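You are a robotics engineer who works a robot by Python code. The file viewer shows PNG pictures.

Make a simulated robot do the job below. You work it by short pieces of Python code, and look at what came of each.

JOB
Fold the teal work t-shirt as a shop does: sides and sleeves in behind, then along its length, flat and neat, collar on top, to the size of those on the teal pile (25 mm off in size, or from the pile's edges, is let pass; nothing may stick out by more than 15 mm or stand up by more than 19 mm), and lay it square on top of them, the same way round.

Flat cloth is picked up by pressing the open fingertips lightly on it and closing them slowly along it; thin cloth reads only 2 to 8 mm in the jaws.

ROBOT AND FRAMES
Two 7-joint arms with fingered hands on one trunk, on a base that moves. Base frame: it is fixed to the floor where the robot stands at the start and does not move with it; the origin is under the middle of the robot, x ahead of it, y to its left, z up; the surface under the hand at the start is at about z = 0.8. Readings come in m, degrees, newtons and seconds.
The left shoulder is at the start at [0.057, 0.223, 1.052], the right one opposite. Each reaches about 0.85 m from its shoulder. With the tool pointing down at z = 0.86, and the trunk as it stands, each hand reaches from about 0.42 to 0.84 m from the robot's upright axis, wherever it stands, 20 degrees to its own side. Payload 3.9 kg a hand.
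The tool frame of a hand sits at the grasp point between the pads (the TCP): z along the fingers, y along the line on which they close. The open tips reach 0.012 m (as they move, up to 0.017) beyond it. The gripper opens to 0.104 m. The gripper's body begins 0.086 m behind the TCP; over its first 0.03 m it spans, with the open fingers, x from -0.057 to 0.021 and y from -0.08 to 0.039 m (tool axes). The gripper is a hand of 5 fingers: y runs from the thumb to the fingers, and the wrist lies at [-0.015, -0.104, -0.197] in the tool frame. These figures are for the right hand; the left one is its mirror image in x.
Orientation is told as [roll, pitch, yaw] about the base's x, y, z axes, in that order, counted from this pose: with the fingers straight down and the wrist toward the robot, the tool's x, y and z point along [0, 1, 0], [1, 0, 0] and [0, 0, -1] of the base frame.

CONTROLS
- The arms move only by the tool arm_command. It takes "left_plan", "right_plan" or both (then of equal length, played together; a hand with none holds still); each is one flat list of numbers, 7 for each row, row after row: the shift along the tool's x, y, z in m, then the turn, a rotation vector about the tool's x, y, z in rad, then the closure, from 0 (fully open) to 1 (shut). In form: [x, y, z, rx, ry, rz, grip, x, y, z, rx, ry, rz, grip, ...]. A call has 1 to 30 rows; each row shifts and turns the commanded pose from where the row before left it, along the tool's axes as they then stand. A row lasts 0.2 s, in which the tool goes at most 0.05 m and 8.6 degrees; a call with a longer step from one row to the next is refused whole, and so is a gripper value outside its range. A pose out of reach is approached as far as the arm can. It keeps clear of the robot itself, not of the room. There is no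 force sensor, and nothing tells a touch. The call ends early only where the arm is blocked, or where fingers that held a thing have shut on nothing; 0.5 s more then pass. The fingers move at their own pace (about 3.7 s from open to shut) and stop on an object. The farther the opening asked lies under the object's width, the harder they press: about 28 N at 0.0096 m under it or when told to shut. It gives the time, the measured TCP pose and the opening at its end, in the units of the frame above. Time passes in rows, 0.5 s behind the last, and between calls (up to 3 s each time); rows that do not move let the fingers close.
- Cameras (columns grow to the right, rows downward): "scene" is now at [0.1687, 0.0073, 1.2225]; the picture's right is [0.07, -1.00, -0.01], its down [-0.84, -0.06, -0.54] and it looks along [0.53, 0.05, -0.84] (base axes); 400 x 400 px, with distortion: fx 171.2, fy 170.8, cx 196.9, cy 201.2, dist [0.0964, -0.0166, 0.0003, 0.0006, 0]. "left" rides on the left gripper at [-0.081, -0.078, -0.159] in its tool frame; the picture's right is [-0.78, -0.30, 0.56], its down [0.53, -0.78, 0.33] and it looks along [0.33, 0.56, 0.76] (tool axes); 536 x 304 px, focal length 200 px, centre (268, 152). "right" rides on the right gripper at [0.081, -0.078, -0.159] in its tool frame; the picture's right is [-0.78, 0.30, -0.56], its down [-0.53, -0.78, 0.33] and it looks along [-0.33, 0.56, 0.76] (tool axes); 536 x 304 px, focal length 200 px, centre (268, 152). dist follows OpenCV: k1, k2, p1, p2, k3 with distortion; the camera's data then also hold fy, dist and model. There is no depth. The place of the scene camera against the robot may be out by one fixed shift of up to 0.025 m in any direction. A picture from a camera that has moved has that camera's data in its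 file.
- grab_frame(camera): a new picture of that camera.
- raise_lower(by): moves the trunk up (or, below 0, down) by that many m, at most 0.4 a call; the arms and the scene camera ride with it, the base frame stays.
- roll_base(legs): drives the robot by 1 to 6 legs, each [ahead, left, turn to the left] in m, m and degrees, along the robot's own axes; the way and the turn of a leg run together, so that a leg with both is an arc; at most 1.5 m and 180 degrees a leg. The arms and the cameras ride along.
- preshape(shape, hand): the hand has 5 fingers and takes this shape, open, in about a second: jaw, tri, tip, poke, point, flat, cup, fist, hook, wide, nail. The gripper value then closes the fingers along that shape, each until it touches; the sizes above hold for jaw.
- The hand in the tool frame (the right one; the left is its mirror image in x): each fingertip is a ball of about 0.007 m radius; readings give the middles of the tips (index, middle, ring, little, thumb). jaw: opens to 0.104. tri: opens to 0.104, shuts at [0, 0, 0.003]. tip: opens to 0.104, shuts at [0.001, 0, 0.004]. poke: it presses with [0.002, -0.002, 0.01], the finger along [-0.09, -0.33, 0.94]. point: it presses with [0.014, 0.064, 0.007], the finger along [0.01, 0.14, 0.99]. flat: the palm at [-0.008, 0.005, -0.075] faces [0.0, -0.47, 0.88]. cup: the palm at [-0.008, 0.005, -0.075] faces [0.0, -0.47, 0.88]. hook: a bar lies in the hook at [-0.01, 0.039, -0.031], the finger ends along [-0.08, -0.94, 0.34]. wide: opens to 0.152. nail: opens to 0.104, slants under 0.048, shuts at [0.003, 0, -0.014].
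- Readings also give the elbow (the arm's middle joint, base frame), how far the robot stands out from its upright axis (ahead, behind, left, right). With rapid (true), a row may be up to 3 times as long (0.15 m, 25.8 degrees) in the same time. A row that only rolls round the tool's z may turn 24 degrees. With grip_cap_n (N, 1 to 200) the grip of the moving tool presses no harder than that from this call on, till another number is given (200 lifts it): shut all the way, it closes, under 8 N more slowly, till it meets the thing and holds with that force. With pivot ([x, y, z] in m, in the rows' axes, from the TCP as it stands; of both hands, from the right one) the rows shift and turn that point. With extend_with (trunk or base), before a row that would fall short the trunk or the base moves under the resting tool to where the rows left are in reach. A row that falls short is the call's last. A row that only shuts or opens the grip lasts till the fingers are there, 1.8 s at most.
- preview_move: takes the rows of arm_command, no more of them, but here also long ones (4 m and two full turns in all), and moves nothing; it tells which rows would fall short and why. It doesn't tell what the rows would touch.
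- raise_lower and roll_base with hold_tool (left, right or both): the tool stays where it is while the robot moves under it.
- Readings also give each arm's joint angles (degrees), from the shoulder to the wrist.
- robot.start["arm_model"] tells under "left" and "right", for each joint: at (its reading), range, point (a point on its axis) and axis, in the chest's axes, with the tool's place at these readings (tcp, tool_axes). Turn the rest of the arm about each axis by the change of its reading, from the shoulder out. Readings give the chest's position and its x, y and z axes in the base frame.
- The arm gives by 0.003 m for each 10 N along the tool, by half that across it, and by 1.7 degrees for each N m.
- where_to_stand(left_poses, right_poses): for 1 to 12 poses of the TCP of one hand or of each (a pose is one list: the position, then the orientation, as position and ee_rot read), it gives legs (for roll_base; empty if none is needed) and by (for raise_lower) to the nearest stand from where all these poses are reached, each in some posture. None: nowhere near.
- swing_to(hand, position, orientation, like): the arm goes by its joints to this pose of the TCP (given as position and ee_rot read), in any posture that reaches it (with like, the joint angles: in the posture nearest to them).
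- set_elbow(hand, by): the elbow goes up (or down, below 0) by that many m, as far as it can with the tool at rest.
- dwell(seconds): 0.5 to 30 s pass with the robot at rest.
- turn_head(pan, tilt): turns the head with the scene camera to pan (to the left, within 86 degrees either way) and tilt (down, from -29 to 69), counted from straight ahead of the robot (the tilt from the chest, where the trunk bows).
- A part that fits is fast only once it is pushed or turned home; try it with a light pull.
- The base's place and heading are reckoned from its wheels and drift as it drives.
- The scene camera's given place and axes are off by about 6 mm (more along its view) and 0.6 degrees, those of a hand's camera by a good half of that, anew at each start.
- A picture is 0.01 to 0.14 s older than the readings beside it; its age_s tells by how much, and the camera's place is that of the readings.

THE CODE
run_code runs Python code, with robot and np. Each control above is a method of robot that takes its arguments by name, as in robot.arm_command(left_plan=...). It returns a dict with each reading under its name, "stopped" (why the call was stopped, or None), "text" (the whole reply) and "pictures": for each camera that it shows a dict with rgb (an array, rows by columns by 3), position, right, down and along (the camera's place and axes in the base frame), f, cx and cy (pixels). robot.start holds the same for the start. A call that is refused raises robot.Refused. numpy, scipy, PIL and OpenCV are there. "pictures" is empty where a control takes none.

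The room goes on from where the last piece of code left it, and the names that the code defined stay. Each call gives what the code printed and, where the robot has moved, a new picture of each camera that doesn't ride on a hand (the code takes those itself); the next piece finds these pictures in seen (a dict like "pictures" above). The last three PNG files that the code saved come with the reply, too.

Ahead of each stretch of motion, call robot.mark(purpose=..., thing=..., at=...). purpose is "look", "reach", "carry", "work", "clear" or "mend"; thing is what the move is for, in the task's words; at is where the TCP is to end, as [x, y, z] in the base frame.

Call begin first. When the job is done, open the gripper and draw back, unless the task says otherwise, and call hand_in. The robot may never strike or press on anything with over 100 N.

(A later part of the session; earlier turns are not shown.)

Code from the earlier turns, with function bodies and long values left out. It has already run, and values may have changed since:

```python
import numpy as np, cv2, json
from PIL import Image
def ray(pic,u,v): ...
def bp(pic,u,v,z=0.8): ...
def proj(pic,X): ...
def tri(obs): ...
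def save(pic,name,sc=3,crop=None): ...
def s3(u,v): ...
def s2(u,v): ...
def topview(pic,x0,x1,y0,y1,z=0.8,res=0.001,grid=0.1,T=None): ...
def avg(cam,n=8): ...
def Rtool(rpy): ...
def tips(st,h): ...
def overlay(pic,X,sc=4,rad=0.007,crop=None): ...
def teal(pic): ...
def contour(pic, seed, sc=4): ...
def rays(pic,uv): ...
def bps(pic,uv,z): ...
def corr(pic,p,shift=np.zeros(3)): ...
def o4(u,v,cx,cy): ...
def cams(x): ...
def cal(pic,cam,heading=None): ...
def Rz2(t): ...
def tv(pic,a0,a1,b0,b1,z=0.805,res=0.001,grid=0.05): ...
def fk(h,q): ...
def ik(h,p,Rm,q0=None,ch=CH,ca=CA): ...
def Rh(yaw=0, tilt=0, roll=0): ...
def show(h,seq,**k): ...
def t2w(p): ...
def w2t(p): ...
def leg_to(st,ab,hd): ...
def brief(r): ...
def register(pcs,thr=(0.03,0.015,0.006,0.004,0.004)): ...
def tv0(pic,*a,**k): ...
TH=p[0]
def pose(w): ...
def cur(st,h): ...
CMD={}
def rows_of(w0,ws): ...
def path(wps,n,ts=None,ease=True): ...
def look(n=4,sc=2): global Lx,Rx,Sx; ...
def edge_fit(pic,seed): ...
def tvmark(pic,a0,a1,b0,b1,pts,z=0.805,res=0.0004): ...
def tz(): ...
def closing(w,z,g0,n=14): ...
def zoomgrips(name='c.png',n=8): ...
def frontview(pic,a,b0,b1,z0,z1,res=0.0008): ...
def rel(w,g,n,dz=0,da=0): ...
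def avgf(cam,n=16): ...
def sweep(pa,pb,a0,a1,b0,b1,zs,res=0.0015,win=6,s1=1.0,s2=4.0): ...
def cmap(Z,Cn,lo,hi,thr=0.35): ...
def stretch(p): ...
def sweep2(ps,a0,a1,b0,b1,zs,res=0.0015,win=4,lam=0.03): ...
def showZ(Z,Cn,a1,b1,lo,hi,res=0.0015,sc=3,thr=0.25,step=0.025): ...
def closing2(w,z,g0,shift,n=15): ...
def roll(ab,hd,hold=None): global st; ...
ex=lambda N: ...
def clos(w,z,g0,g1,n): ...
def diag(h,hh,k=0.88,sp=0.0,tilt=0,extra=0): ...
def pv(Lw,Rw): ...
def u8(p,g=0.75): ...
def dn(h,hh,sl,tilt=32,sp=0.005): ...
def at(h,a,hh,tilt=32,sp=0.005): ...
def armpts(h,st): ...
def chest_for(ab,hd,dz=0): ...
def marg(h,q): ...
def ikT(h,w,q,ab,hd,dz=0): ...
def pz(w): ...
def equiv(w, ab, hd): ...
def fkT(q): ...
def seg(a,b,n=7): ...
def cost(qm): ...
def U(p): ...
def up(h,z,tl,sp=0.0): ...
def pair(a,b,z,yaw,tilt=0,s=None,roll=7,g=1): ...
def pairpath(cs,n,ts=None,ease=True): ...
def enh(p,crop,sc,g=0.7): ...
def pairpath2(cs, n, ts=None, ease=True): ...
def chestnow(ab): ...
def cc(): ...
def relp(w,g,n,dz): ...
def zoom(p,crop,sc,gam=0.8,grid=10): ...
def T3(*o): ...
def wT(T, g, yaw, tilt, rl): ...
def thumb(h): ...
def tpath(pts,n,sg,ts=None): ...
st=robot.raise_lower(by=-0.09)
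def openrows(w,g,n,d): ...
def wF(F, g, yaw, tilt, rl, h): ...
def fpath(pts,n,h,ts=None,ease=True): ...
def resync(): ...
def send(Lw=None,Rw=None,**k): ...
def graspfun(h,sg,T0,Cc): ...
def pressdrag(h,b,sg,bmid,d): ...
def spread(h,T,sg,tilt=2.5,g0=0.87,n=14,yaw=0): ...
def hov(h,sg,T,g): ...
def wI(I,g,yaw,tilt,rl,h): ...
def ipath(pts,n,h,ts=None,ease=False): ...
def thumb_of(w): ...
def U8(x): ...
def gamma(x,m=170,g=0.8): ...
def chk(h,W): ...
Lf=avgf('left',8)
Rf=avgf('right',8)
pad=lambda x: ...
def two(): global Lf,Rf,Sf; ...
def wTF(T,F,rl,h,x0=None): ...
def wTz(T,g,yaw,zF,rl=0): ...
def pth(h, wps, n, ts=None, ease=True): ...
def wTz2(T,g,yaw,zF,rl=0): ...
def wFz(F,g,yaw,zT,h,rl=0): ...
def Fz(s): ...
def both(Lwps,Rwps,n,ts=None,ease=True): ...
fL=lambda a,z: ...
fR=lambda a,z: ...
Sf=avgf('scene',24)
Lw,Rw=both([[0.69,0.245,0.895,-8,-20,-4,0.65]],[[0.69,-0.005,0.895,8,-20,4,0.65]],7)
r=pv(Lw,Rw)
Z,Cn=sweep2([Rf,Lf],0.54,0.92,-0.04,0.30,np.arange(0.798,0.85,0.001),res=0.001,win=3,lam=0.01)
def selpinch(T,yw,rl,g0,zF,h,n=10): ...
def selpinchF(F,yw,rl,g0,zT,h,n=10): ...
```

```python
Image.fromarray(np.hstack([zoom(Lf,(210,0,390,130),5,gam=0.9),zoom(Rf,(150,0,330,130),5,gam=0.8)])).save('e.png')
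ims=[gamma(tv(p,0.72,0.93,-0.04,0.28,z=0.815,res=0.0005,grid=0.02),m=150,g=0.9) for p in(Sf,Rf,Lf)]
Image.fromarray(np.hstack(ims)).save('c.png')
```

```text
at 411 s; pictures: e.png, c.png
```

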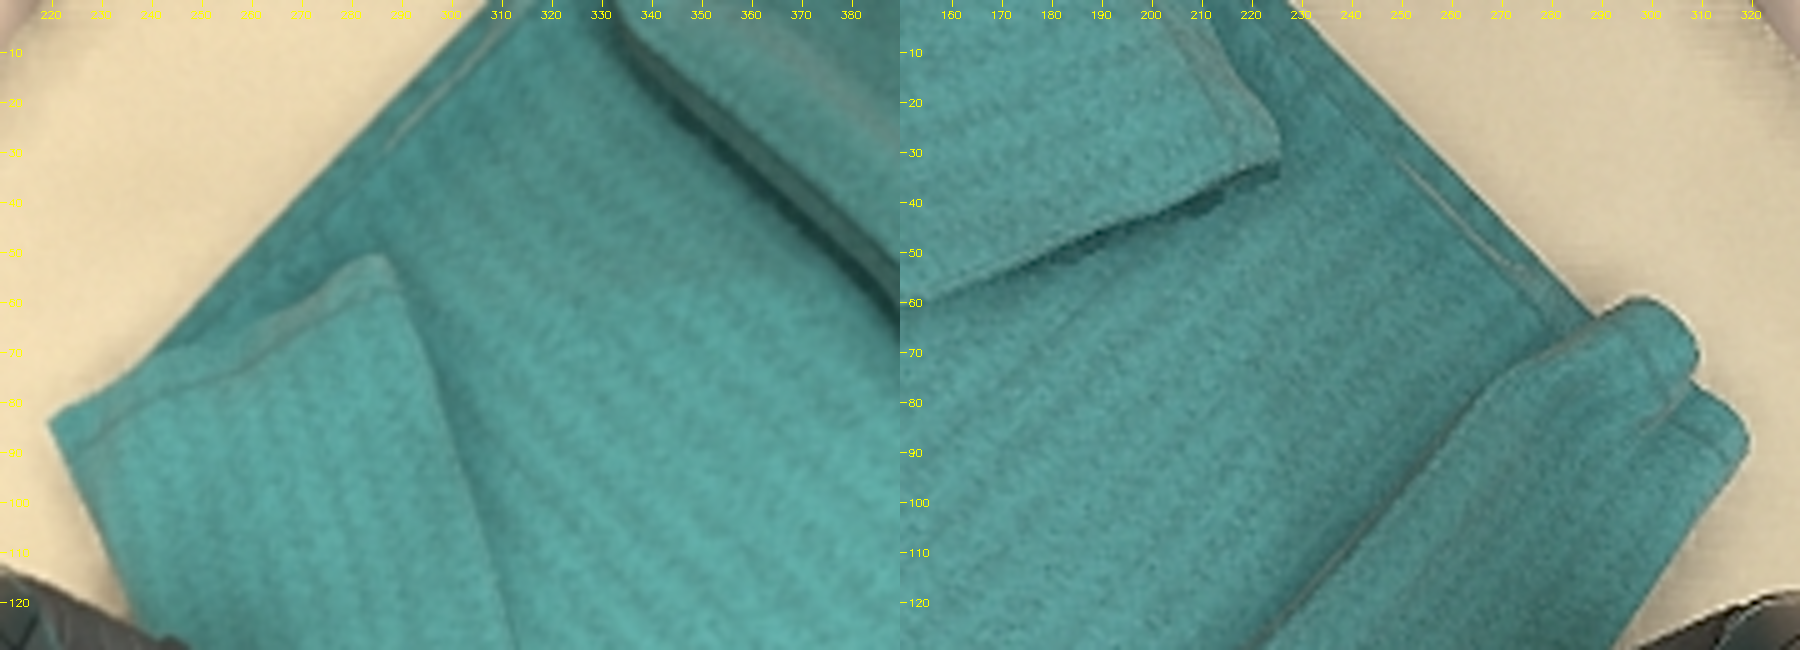

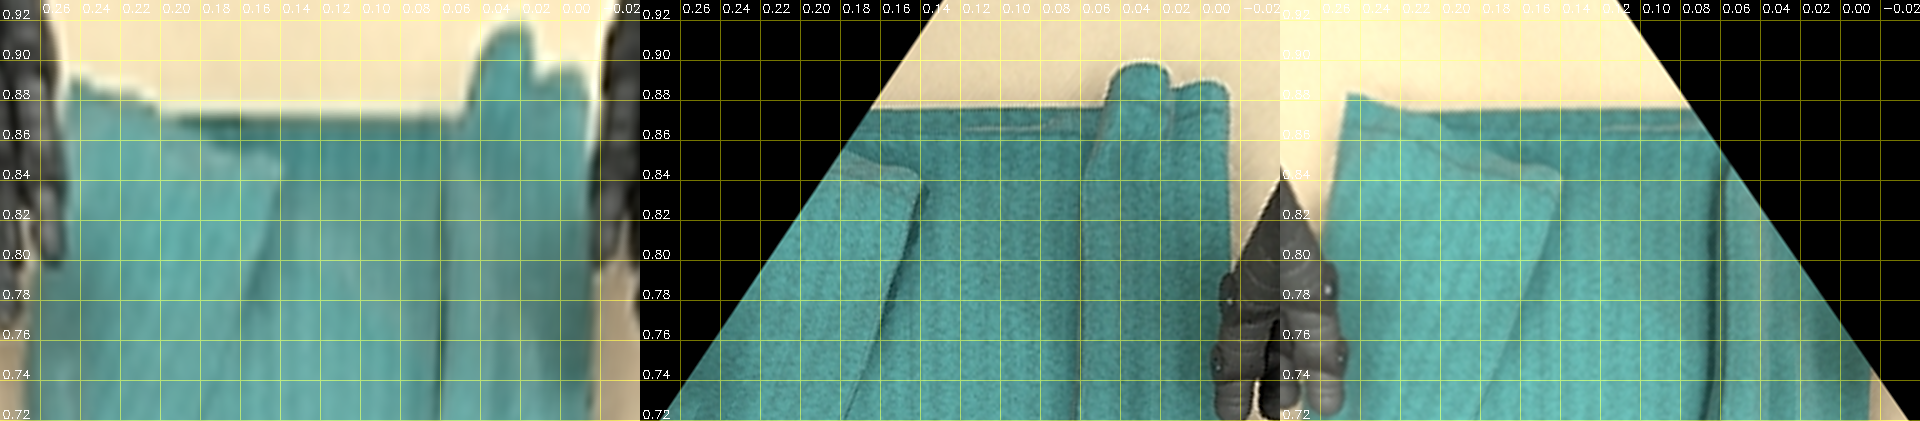

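```python
yw,rl=48,-2
F=np.array([0.830,0.176,0.8158])
w0,B=selpinchF(F,yw,rl,0.50,0.812,'right',n=11)
LA,RA=both([[0.71,0.325,0.89,-30,-12,-3,0.65],[0.72,0.345,0.885,-42,-8,-2,0.65]],[w0+[-0.006,-0.006,0.035,0,0,0,0],w0],12,ts=[0,0.72,1])
C=path([B[-1],B[-1]+[0.012,-0.002,0.014,0,4,-2,0]],3)
Rw=np.vstack([RA,B,C]); Lw=np.vstack([LA,np.repeat(LA[-1:],len(B)+len(C),0)])
r=pv(Lw,Rw); print(len(Rw),B[-1].round(4),chk('right',Rw),r)
if r.startswith('every') and len(Rw)<=30:
    robot.mark(purpose='mend',thing='hem corner of the left side flap of the teal t-shirt',at=t2w(B[-1][:3]).tolist())
    send(Lw,Rw); look(); tz(); two()
```

```text
30 [ 0.823   0.1721  0.8184 48.     10.1757 -2.      1.    ] (np.float64(0.0298), np.float64(7.95)) every row is in reach
t 418.1 stopped None base [0.1118, 0.0902, -16.7] chest [0.1334, 0.0865, 1.0593]
  left [0.7207 0.345  0.8852] [-2.2, 8.0, np.float64(-41.9)] gap 0.0374 q [95.9, 38.9, -74.8, 68.0, 91.1, -73.1, -13.5]
  right [0.8343 0.1704 0.8319] [-3.9, -13.9, np.float64(48.1)] gap 0.0059 q [90.6, -1.6, -74.6, 29.0, 89.5, -40.8, -27.5]
left [[0.7342, 0.3239, 0.8779], [0.7472, 0.336, 0.8768], [0.7579, 0.3478, 0.8808], [0.7708, 0.3577, 0.8914], [0.7009, 0.3631, 0.8859]]
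right [[0.8402, 0.1803, 0.8306], [0.8489, 0.1698, 0.8312], [0.858, 0.1548, 0.8339], [0.8678, 0.1446, 0.8475], [0.8336, 0.1667, 0.831]]
at 418 s; pictures: scene, a.png, b.png
```

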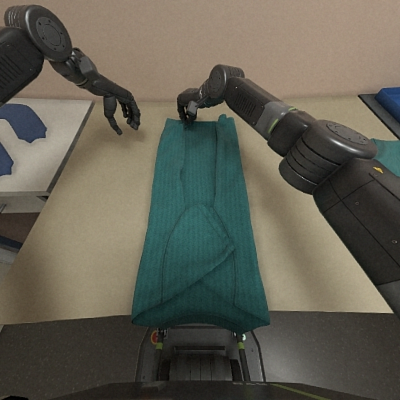

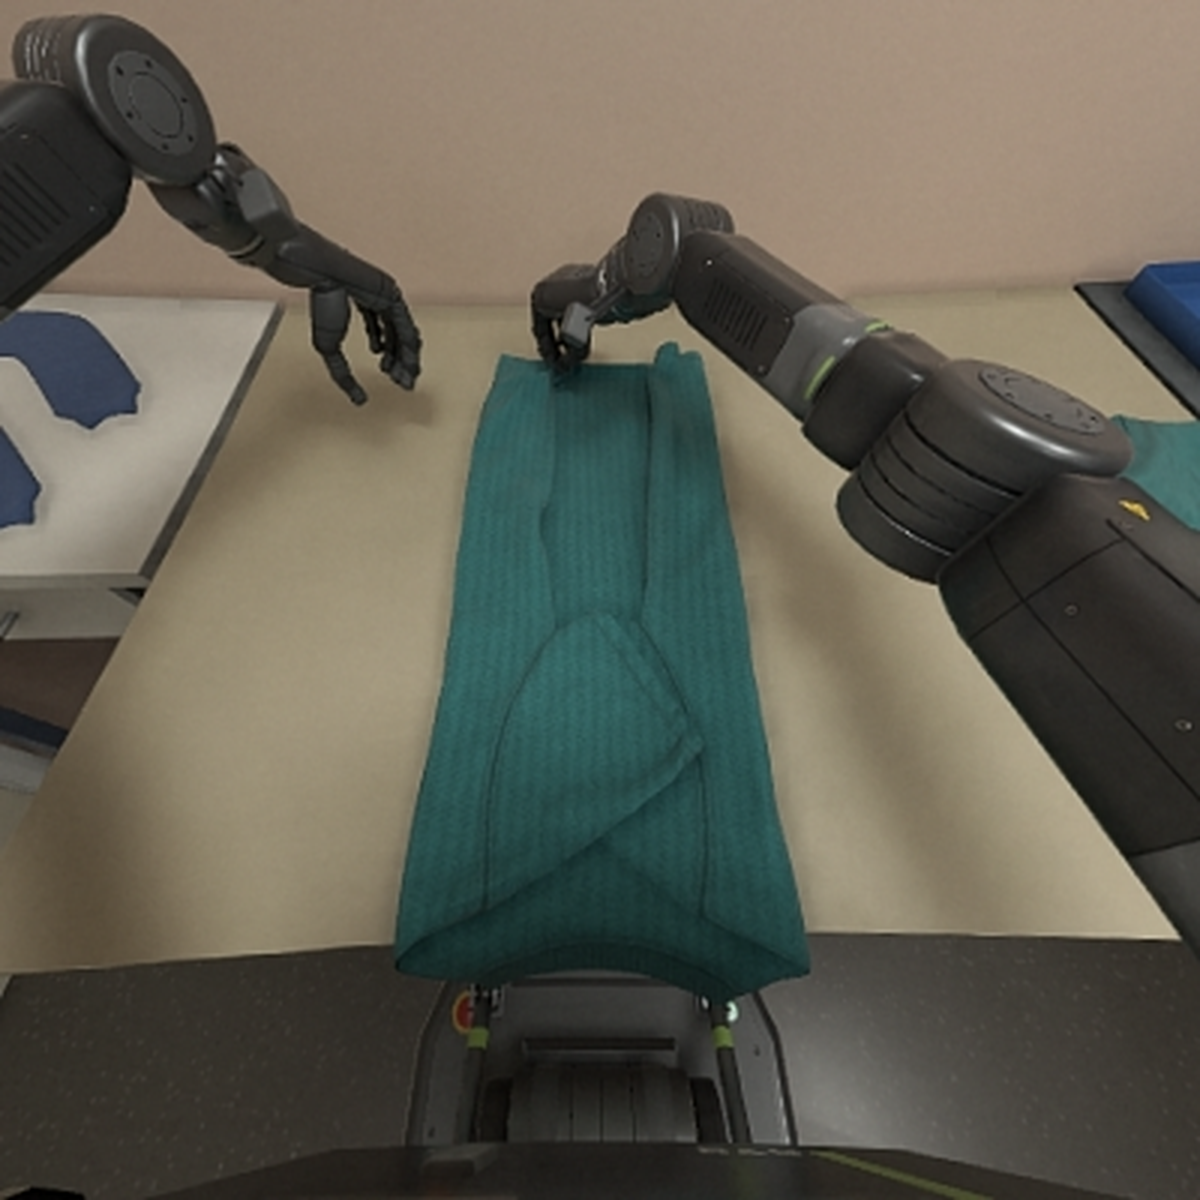

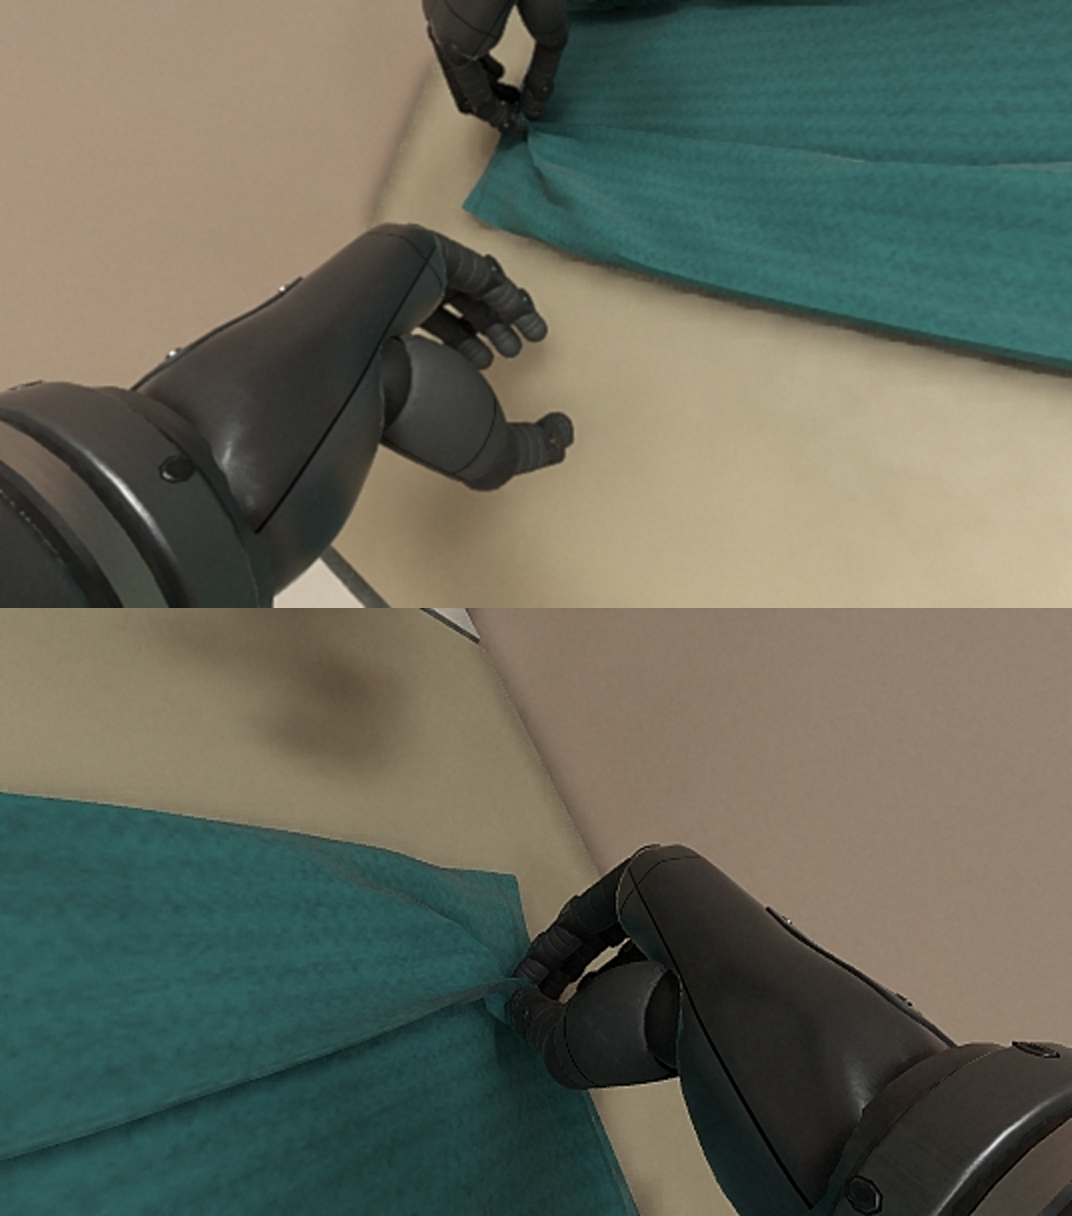

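```python
ims=[gamma(tv(p,0.18,0.93,-0.06,0.32,z=0.81,res=0.0007),m=150,g=0.9) for p in(Sf,Rf,Lf)]
Image.fromarray(np.hstack(ims)).save('c.png')
Image.fromarray(np.hstack([zoom(Lf,(210,20,350,130),6,gam=0.8),zoom(Rf,(170,120,310,230),6,gam=0.7)])).save('e.png')
```

```text
at 418 s; pictures: c.png, e.png
```

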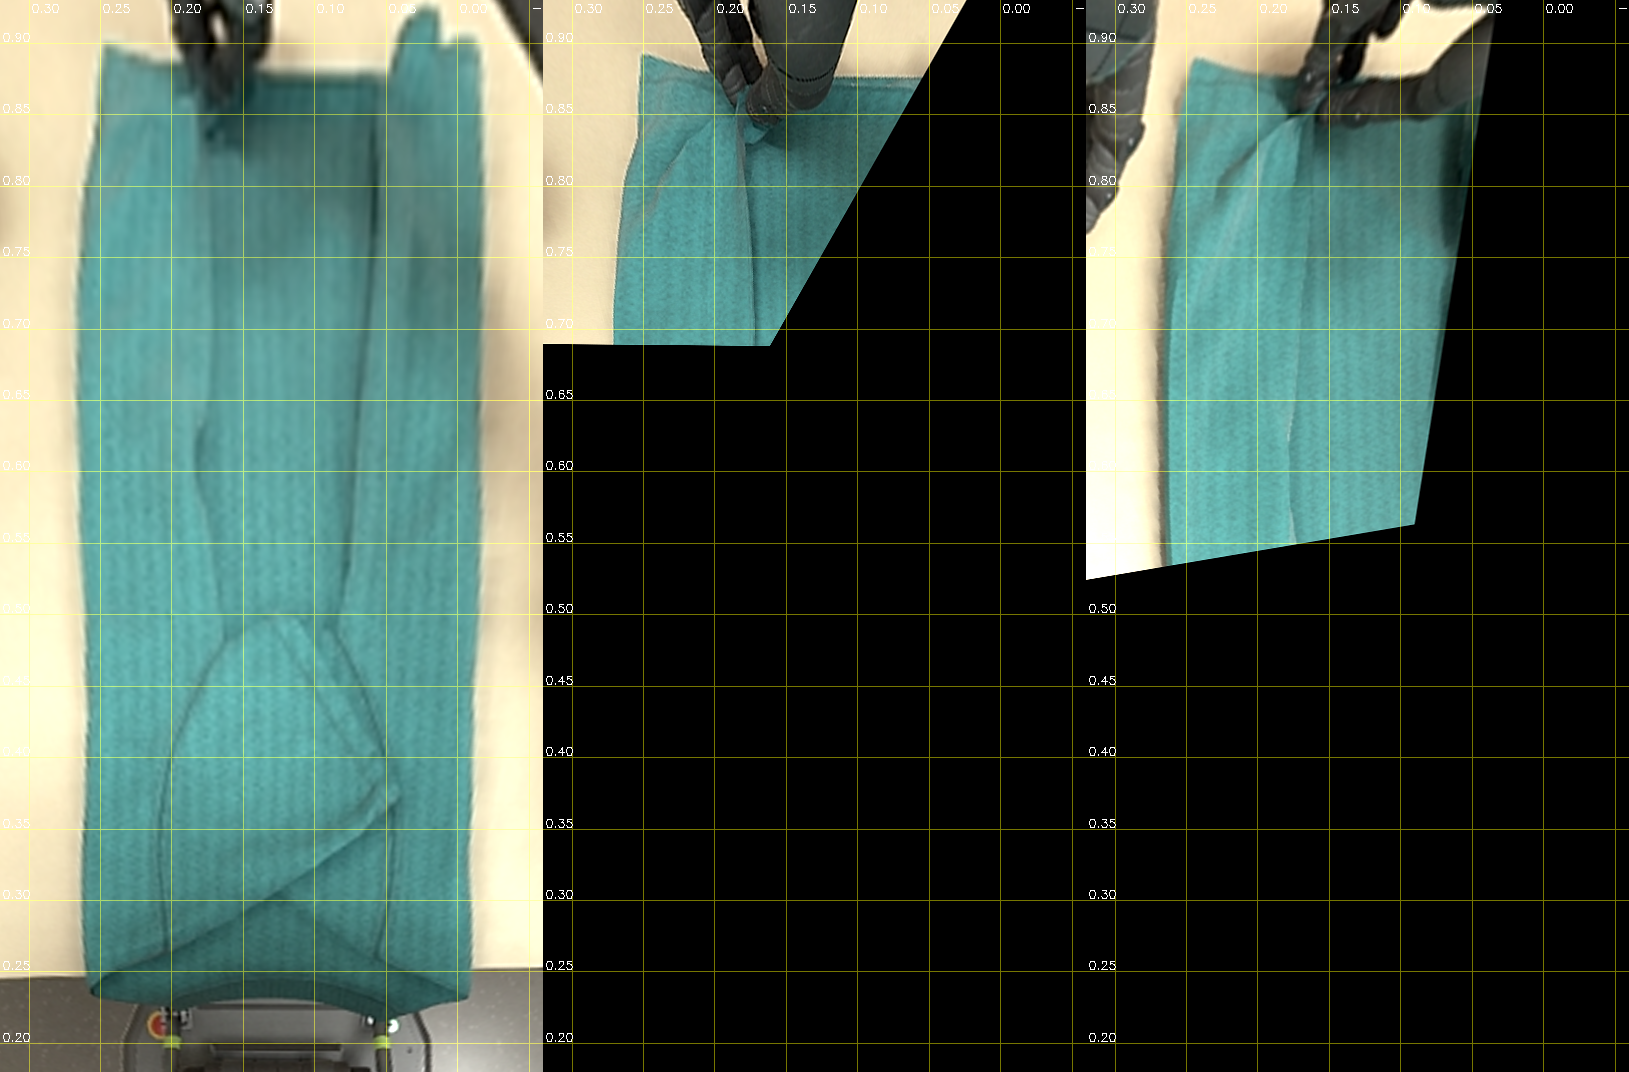

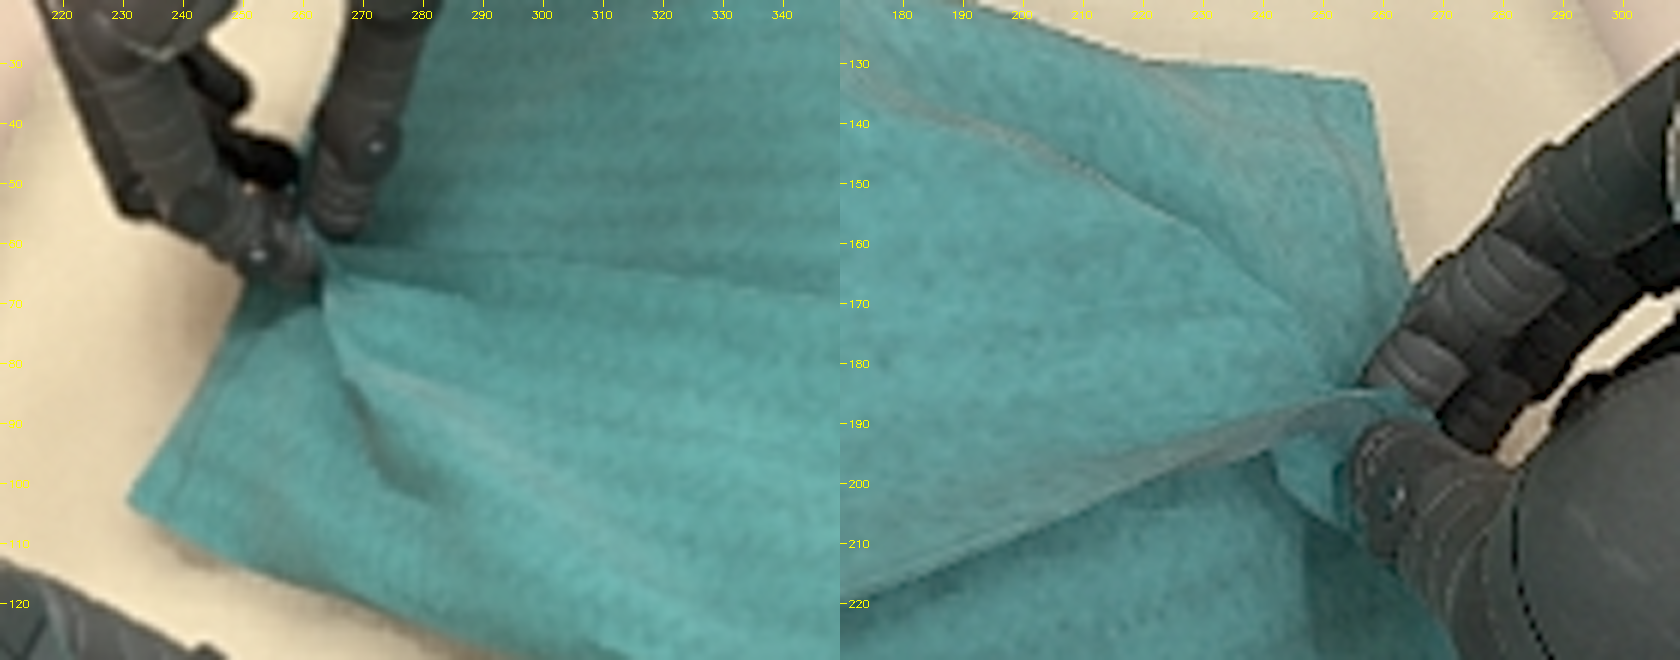

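```python
c=CMD['right'].copy(); print(c.round(4))
A=pth('right',[[0.842,0.143,0.834,46,16,-4,1],[0.841,0.155,0.822,46,14,-4,1]],7,ts=[0,0.6,1])
w=A[-1]; Fq=w[:3]+Rh(*w[3:6])@np.array([-0.0025,0.007,0.004])
B=np.array([wF(Fq,g,46,t_,-4,'right') for g,t_ in((0.92,12),(0.84,10),(0.76,8),(0.7,7))])
C=path([B[-1],B[-1]+[-0.002,-0.004,0.03,0,0,0,0],[0.78,0.04,0.885,20,-6,3,0.6]],8)
Rw=np.vstack([A,B,C]); r=pv(None,Rw); print(len(Rw),chk('right',Rw),r)
if r.startswith('every'):
    send(None,Rw); look(); two()
    Z,Cn=sweep2([Rf,Lf],0.60,0.92,-0.04,0.30,np.arange(0.798,0.85,0.001),res=0.001,win=3,lam=0.01)
    Image.fromarray(showZ(Z,Cn,0.92,0.30,0.8,0.84,res=0.001,sc=4,step=0.0125)).save('d.png')
```

```text
[ 0.835   0.1701  0.8324 48.     14.1757 -4.      1.    ]
19 (np.float64(0.0265), np.float64(7.42)) every row is in reach
t 423.3 stopped None base [0.1119, 0.0902, -16.7] chest [0.1335, 0.0861, 1.0586]
  left [0.7207 0.345  0.8851] [-2.2, 8.0, np.float64(-41.9)] gap 0.0374 q [95.9, 39.0, -74.7, 68.0, 91.2, -73.1, -13.5]
  right [0.7794 0.0404 0.8854] [2.8, 6.0, np.float64(20.1)] gap 0.0403 q [102.8, 17.0, -88.3, 54.6, 83.5, -63.7, 20.0]
at 423 s; pictures: scene, a.png, b.png, d.png
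```

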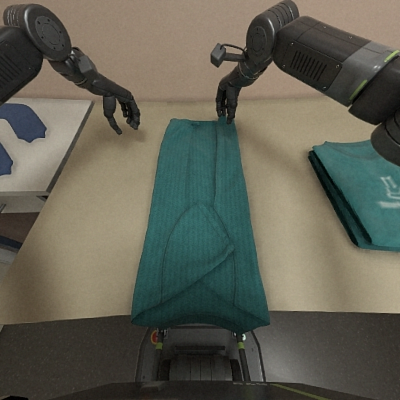

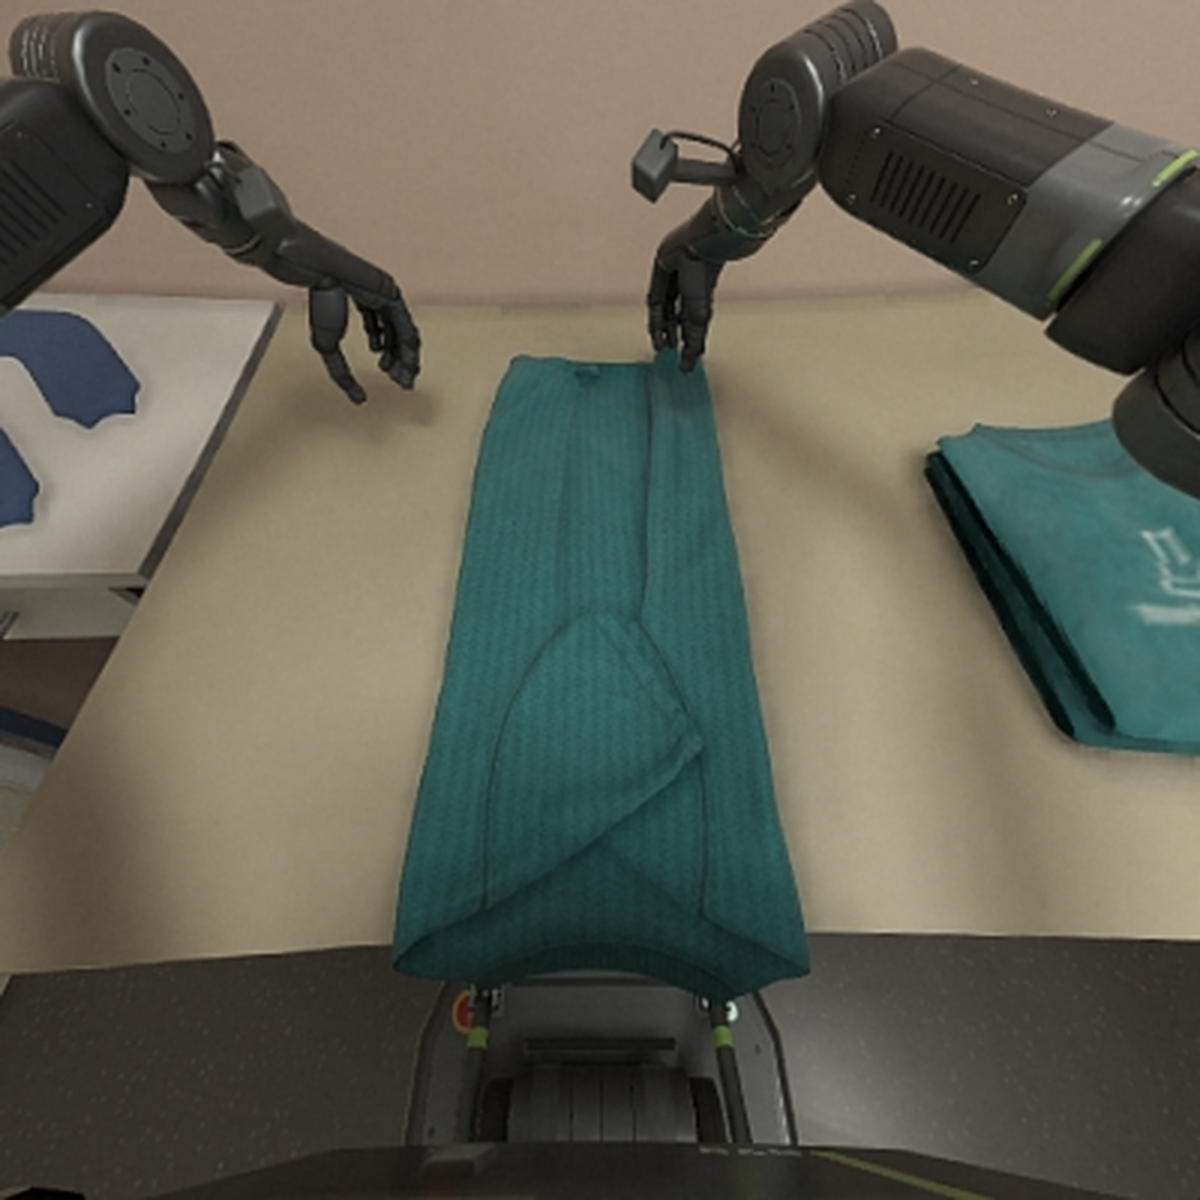

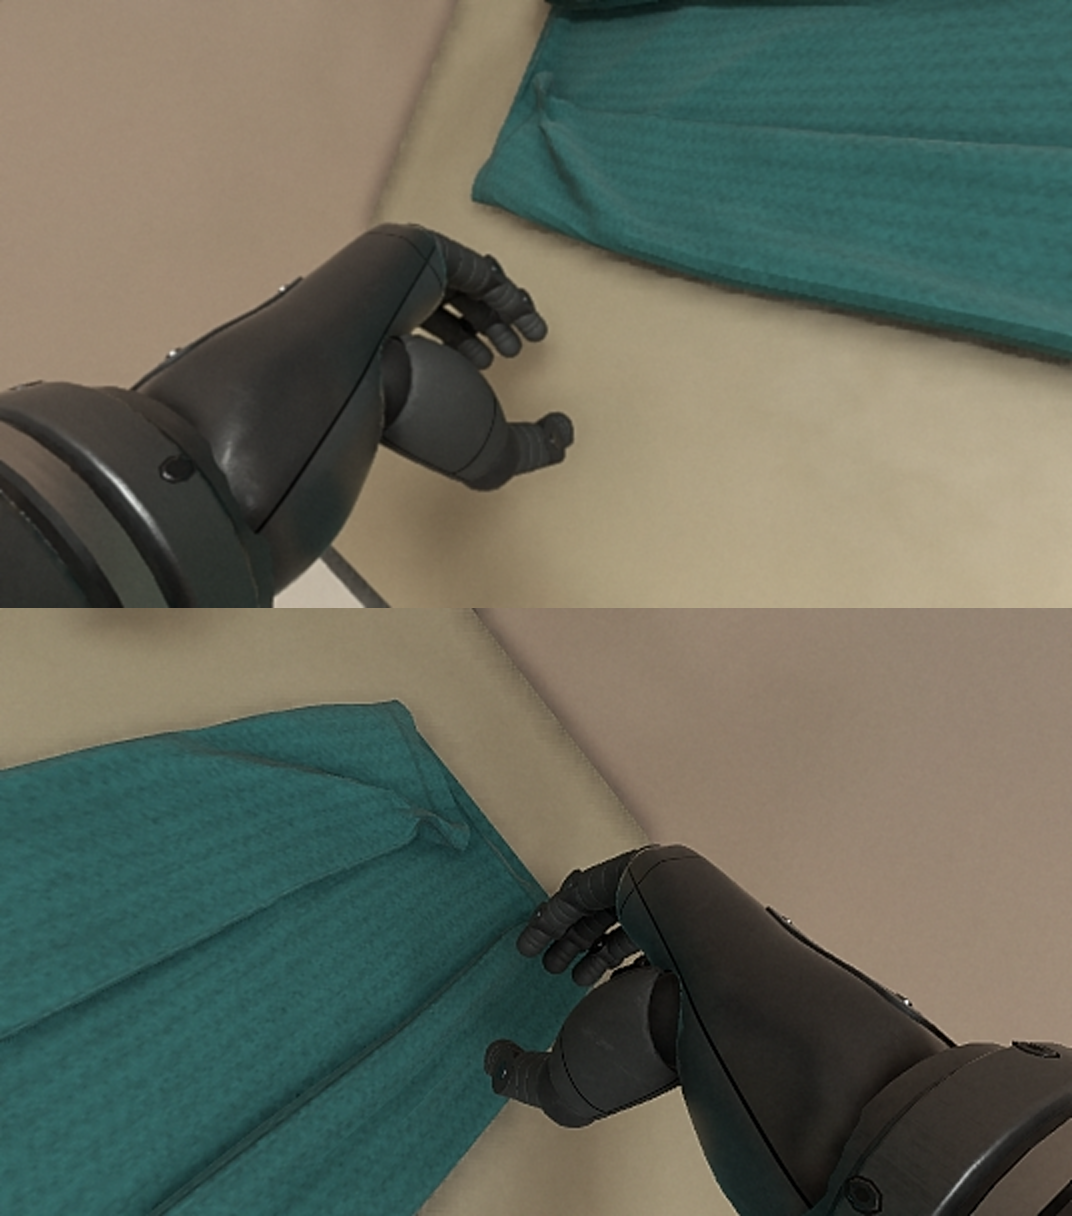

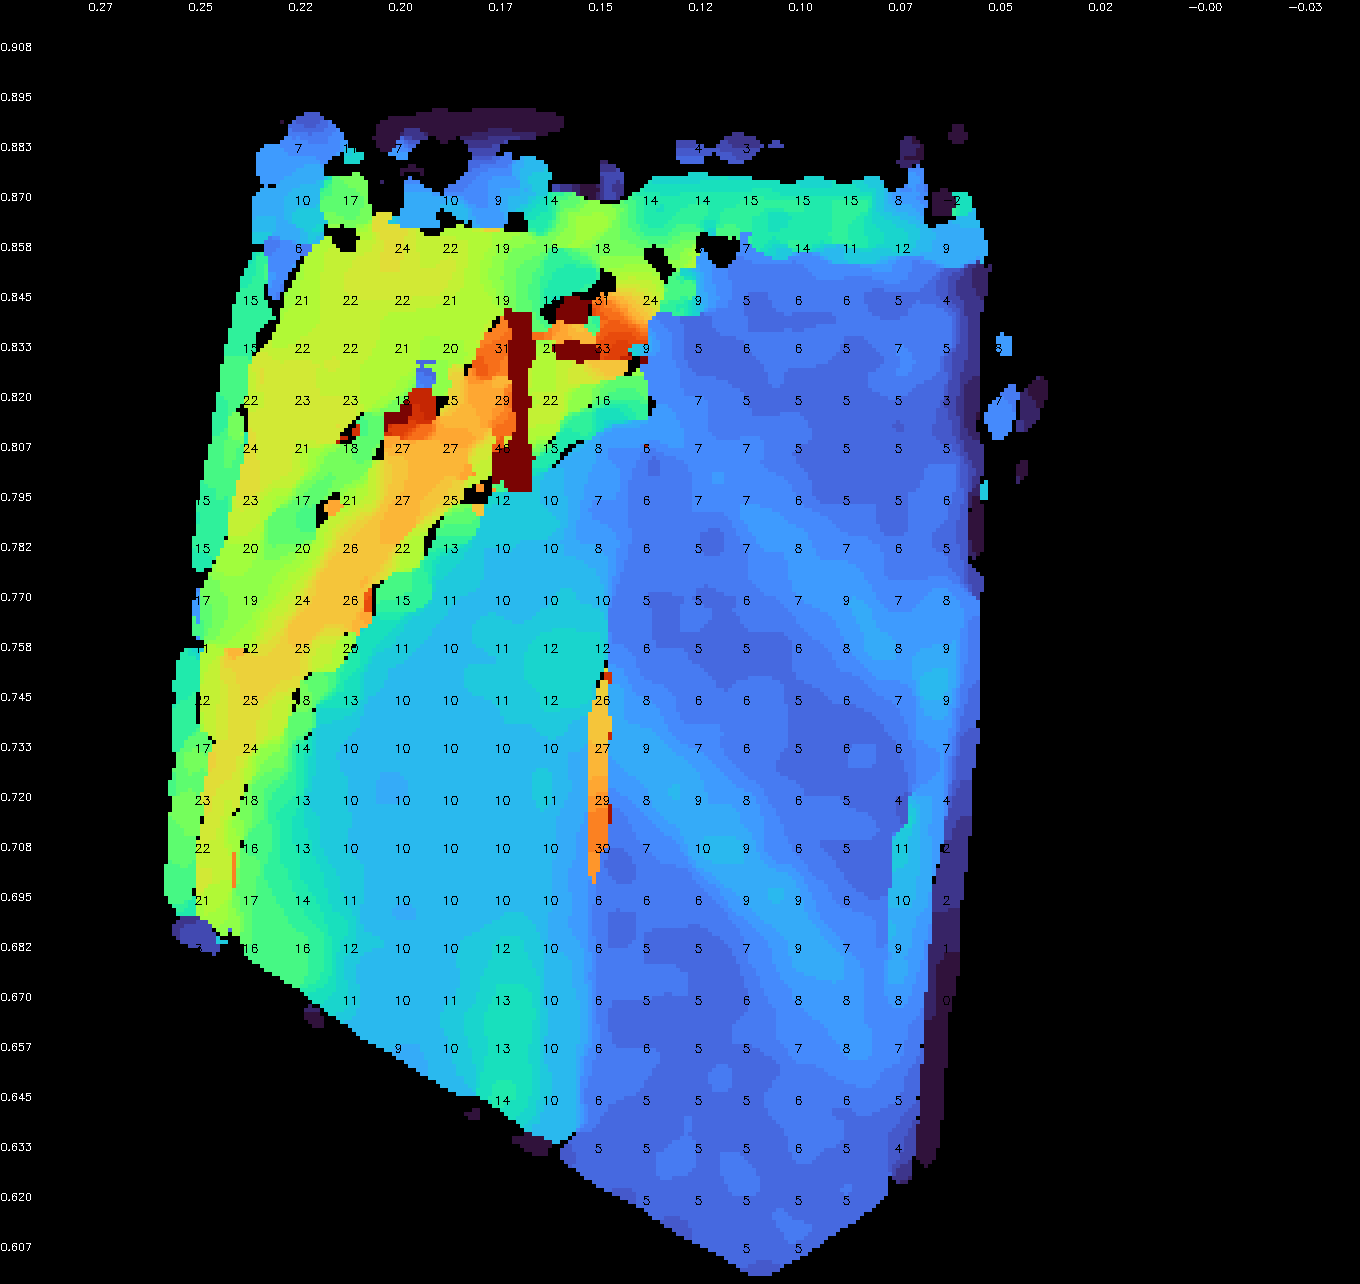

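```python
print(st['time'],CMD)
yw=-6; d=np.array([np.cos(np.radians(yw)),np.sin(np.radians(yw))])
T1=np.array([0.742,0.178,0.8125])
def Fz(s): return np.r_[T1[:2]+d*s+0.0025*np.array([-d[1],d[0]]),np.interp(s,[0.03,0.09,0.12],[0.8165,0.817,0.819])]
w0=wTF(T1,Fz(0.028),-3,'left')
rH=[0.80,-0.03,0.875,16,-4,6,0.55]
LA,RA=both([w0+[-0.002,0.01,0.035,-6,0,0,0],w0],[(CMD['right']+rH)/2+[0,-0.02,0,0,0,0,0],rH],10,ts=[0,0.75,1])
B=np.array([wTF(T1,Fz(s),-3,'left') for s in np.linspace(0.028,0.1165,12)[1:]])
C=path([B[-1],B[-1]+[0,0,0.028,0,0,0,0],[0.815,0.215,0.875,-16,-2,-6,0.5]],7)
Lw=np.vstack([LA,B,B[-1:],C]); Rw=np.vstack([RA,np.repeat(RA[-1:],len(Lw)-len(RA),0)])
def camgap(Lw,Rw):
    g=[np.linalg.norm((l[:3]+Rh(*l[3:6])@[-0.081,-0.078,-0.159])-(r[:3]+Rh(*r[3:6])@[0.081,-0.078,-0.159])) for l,r in zip(Lw,Rw)]; return round(min(g),3)
r=pv(Lw,Rw); print(len(Lw),chk('left',Lw),camgap(Lw,Rw),r)
if r.startswith('every') and len(Lw)<=30 and camgap(Lw,Rw)>0.07:
    robot.mark(purpose='work',thing='left side flap of the teal t-shirt, smoothed toward the hem',at=t2w(B[-1][:3]).tolist())
    send(Lw,Rw); look(); two()
    Z,Cn=sweep2([Rf,Lf],0.68,0.92,-0.04,0.30,np.arange(0.798,0.85,0.001),res=0.001,win=3,lam=0.01)
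    Image.fromarray(showZ(Z,Cn,0.92,0.30,0.8,0.84,res=0.001,sc=4,step=0.0125)).save('d.png')
```

```text
423.3 {'left': array([  0.72 ,   0.345,   0.885, -42.   ,  -8.   ,  -2.   ,   0.65 ]), 'right': array([ 0.78 ,  0.04 ,  0.885, 20.   , -6.   ,  3.   ,  0.6  ])}
29 (np.float64(0.0311), np.float64(6.48)) 0.105 every row is in reach
t 430.3 stopped None base [0.1118, 0.0902, -16.7] chest [0.1329, 0.0851, 1.0601]
  left [0.8155 0.2139 0.8753] [-6.1, 1.9, np.float64(-15.7)] gap 0.0517 q [94.9, 14.7, -72.7, 46.3, 71.8, -63.1, 16.8]
  right [ 0.7999 -0.0295  0.8755] [6.1, 4.3, np.float64(16.0)] gap 0.0456 q [99.7, 23.1, -84.9, 51.5, 84.8, -61.0, 15.0]
at 430 s; pictures: scene, a.png, b.png, d.png
```

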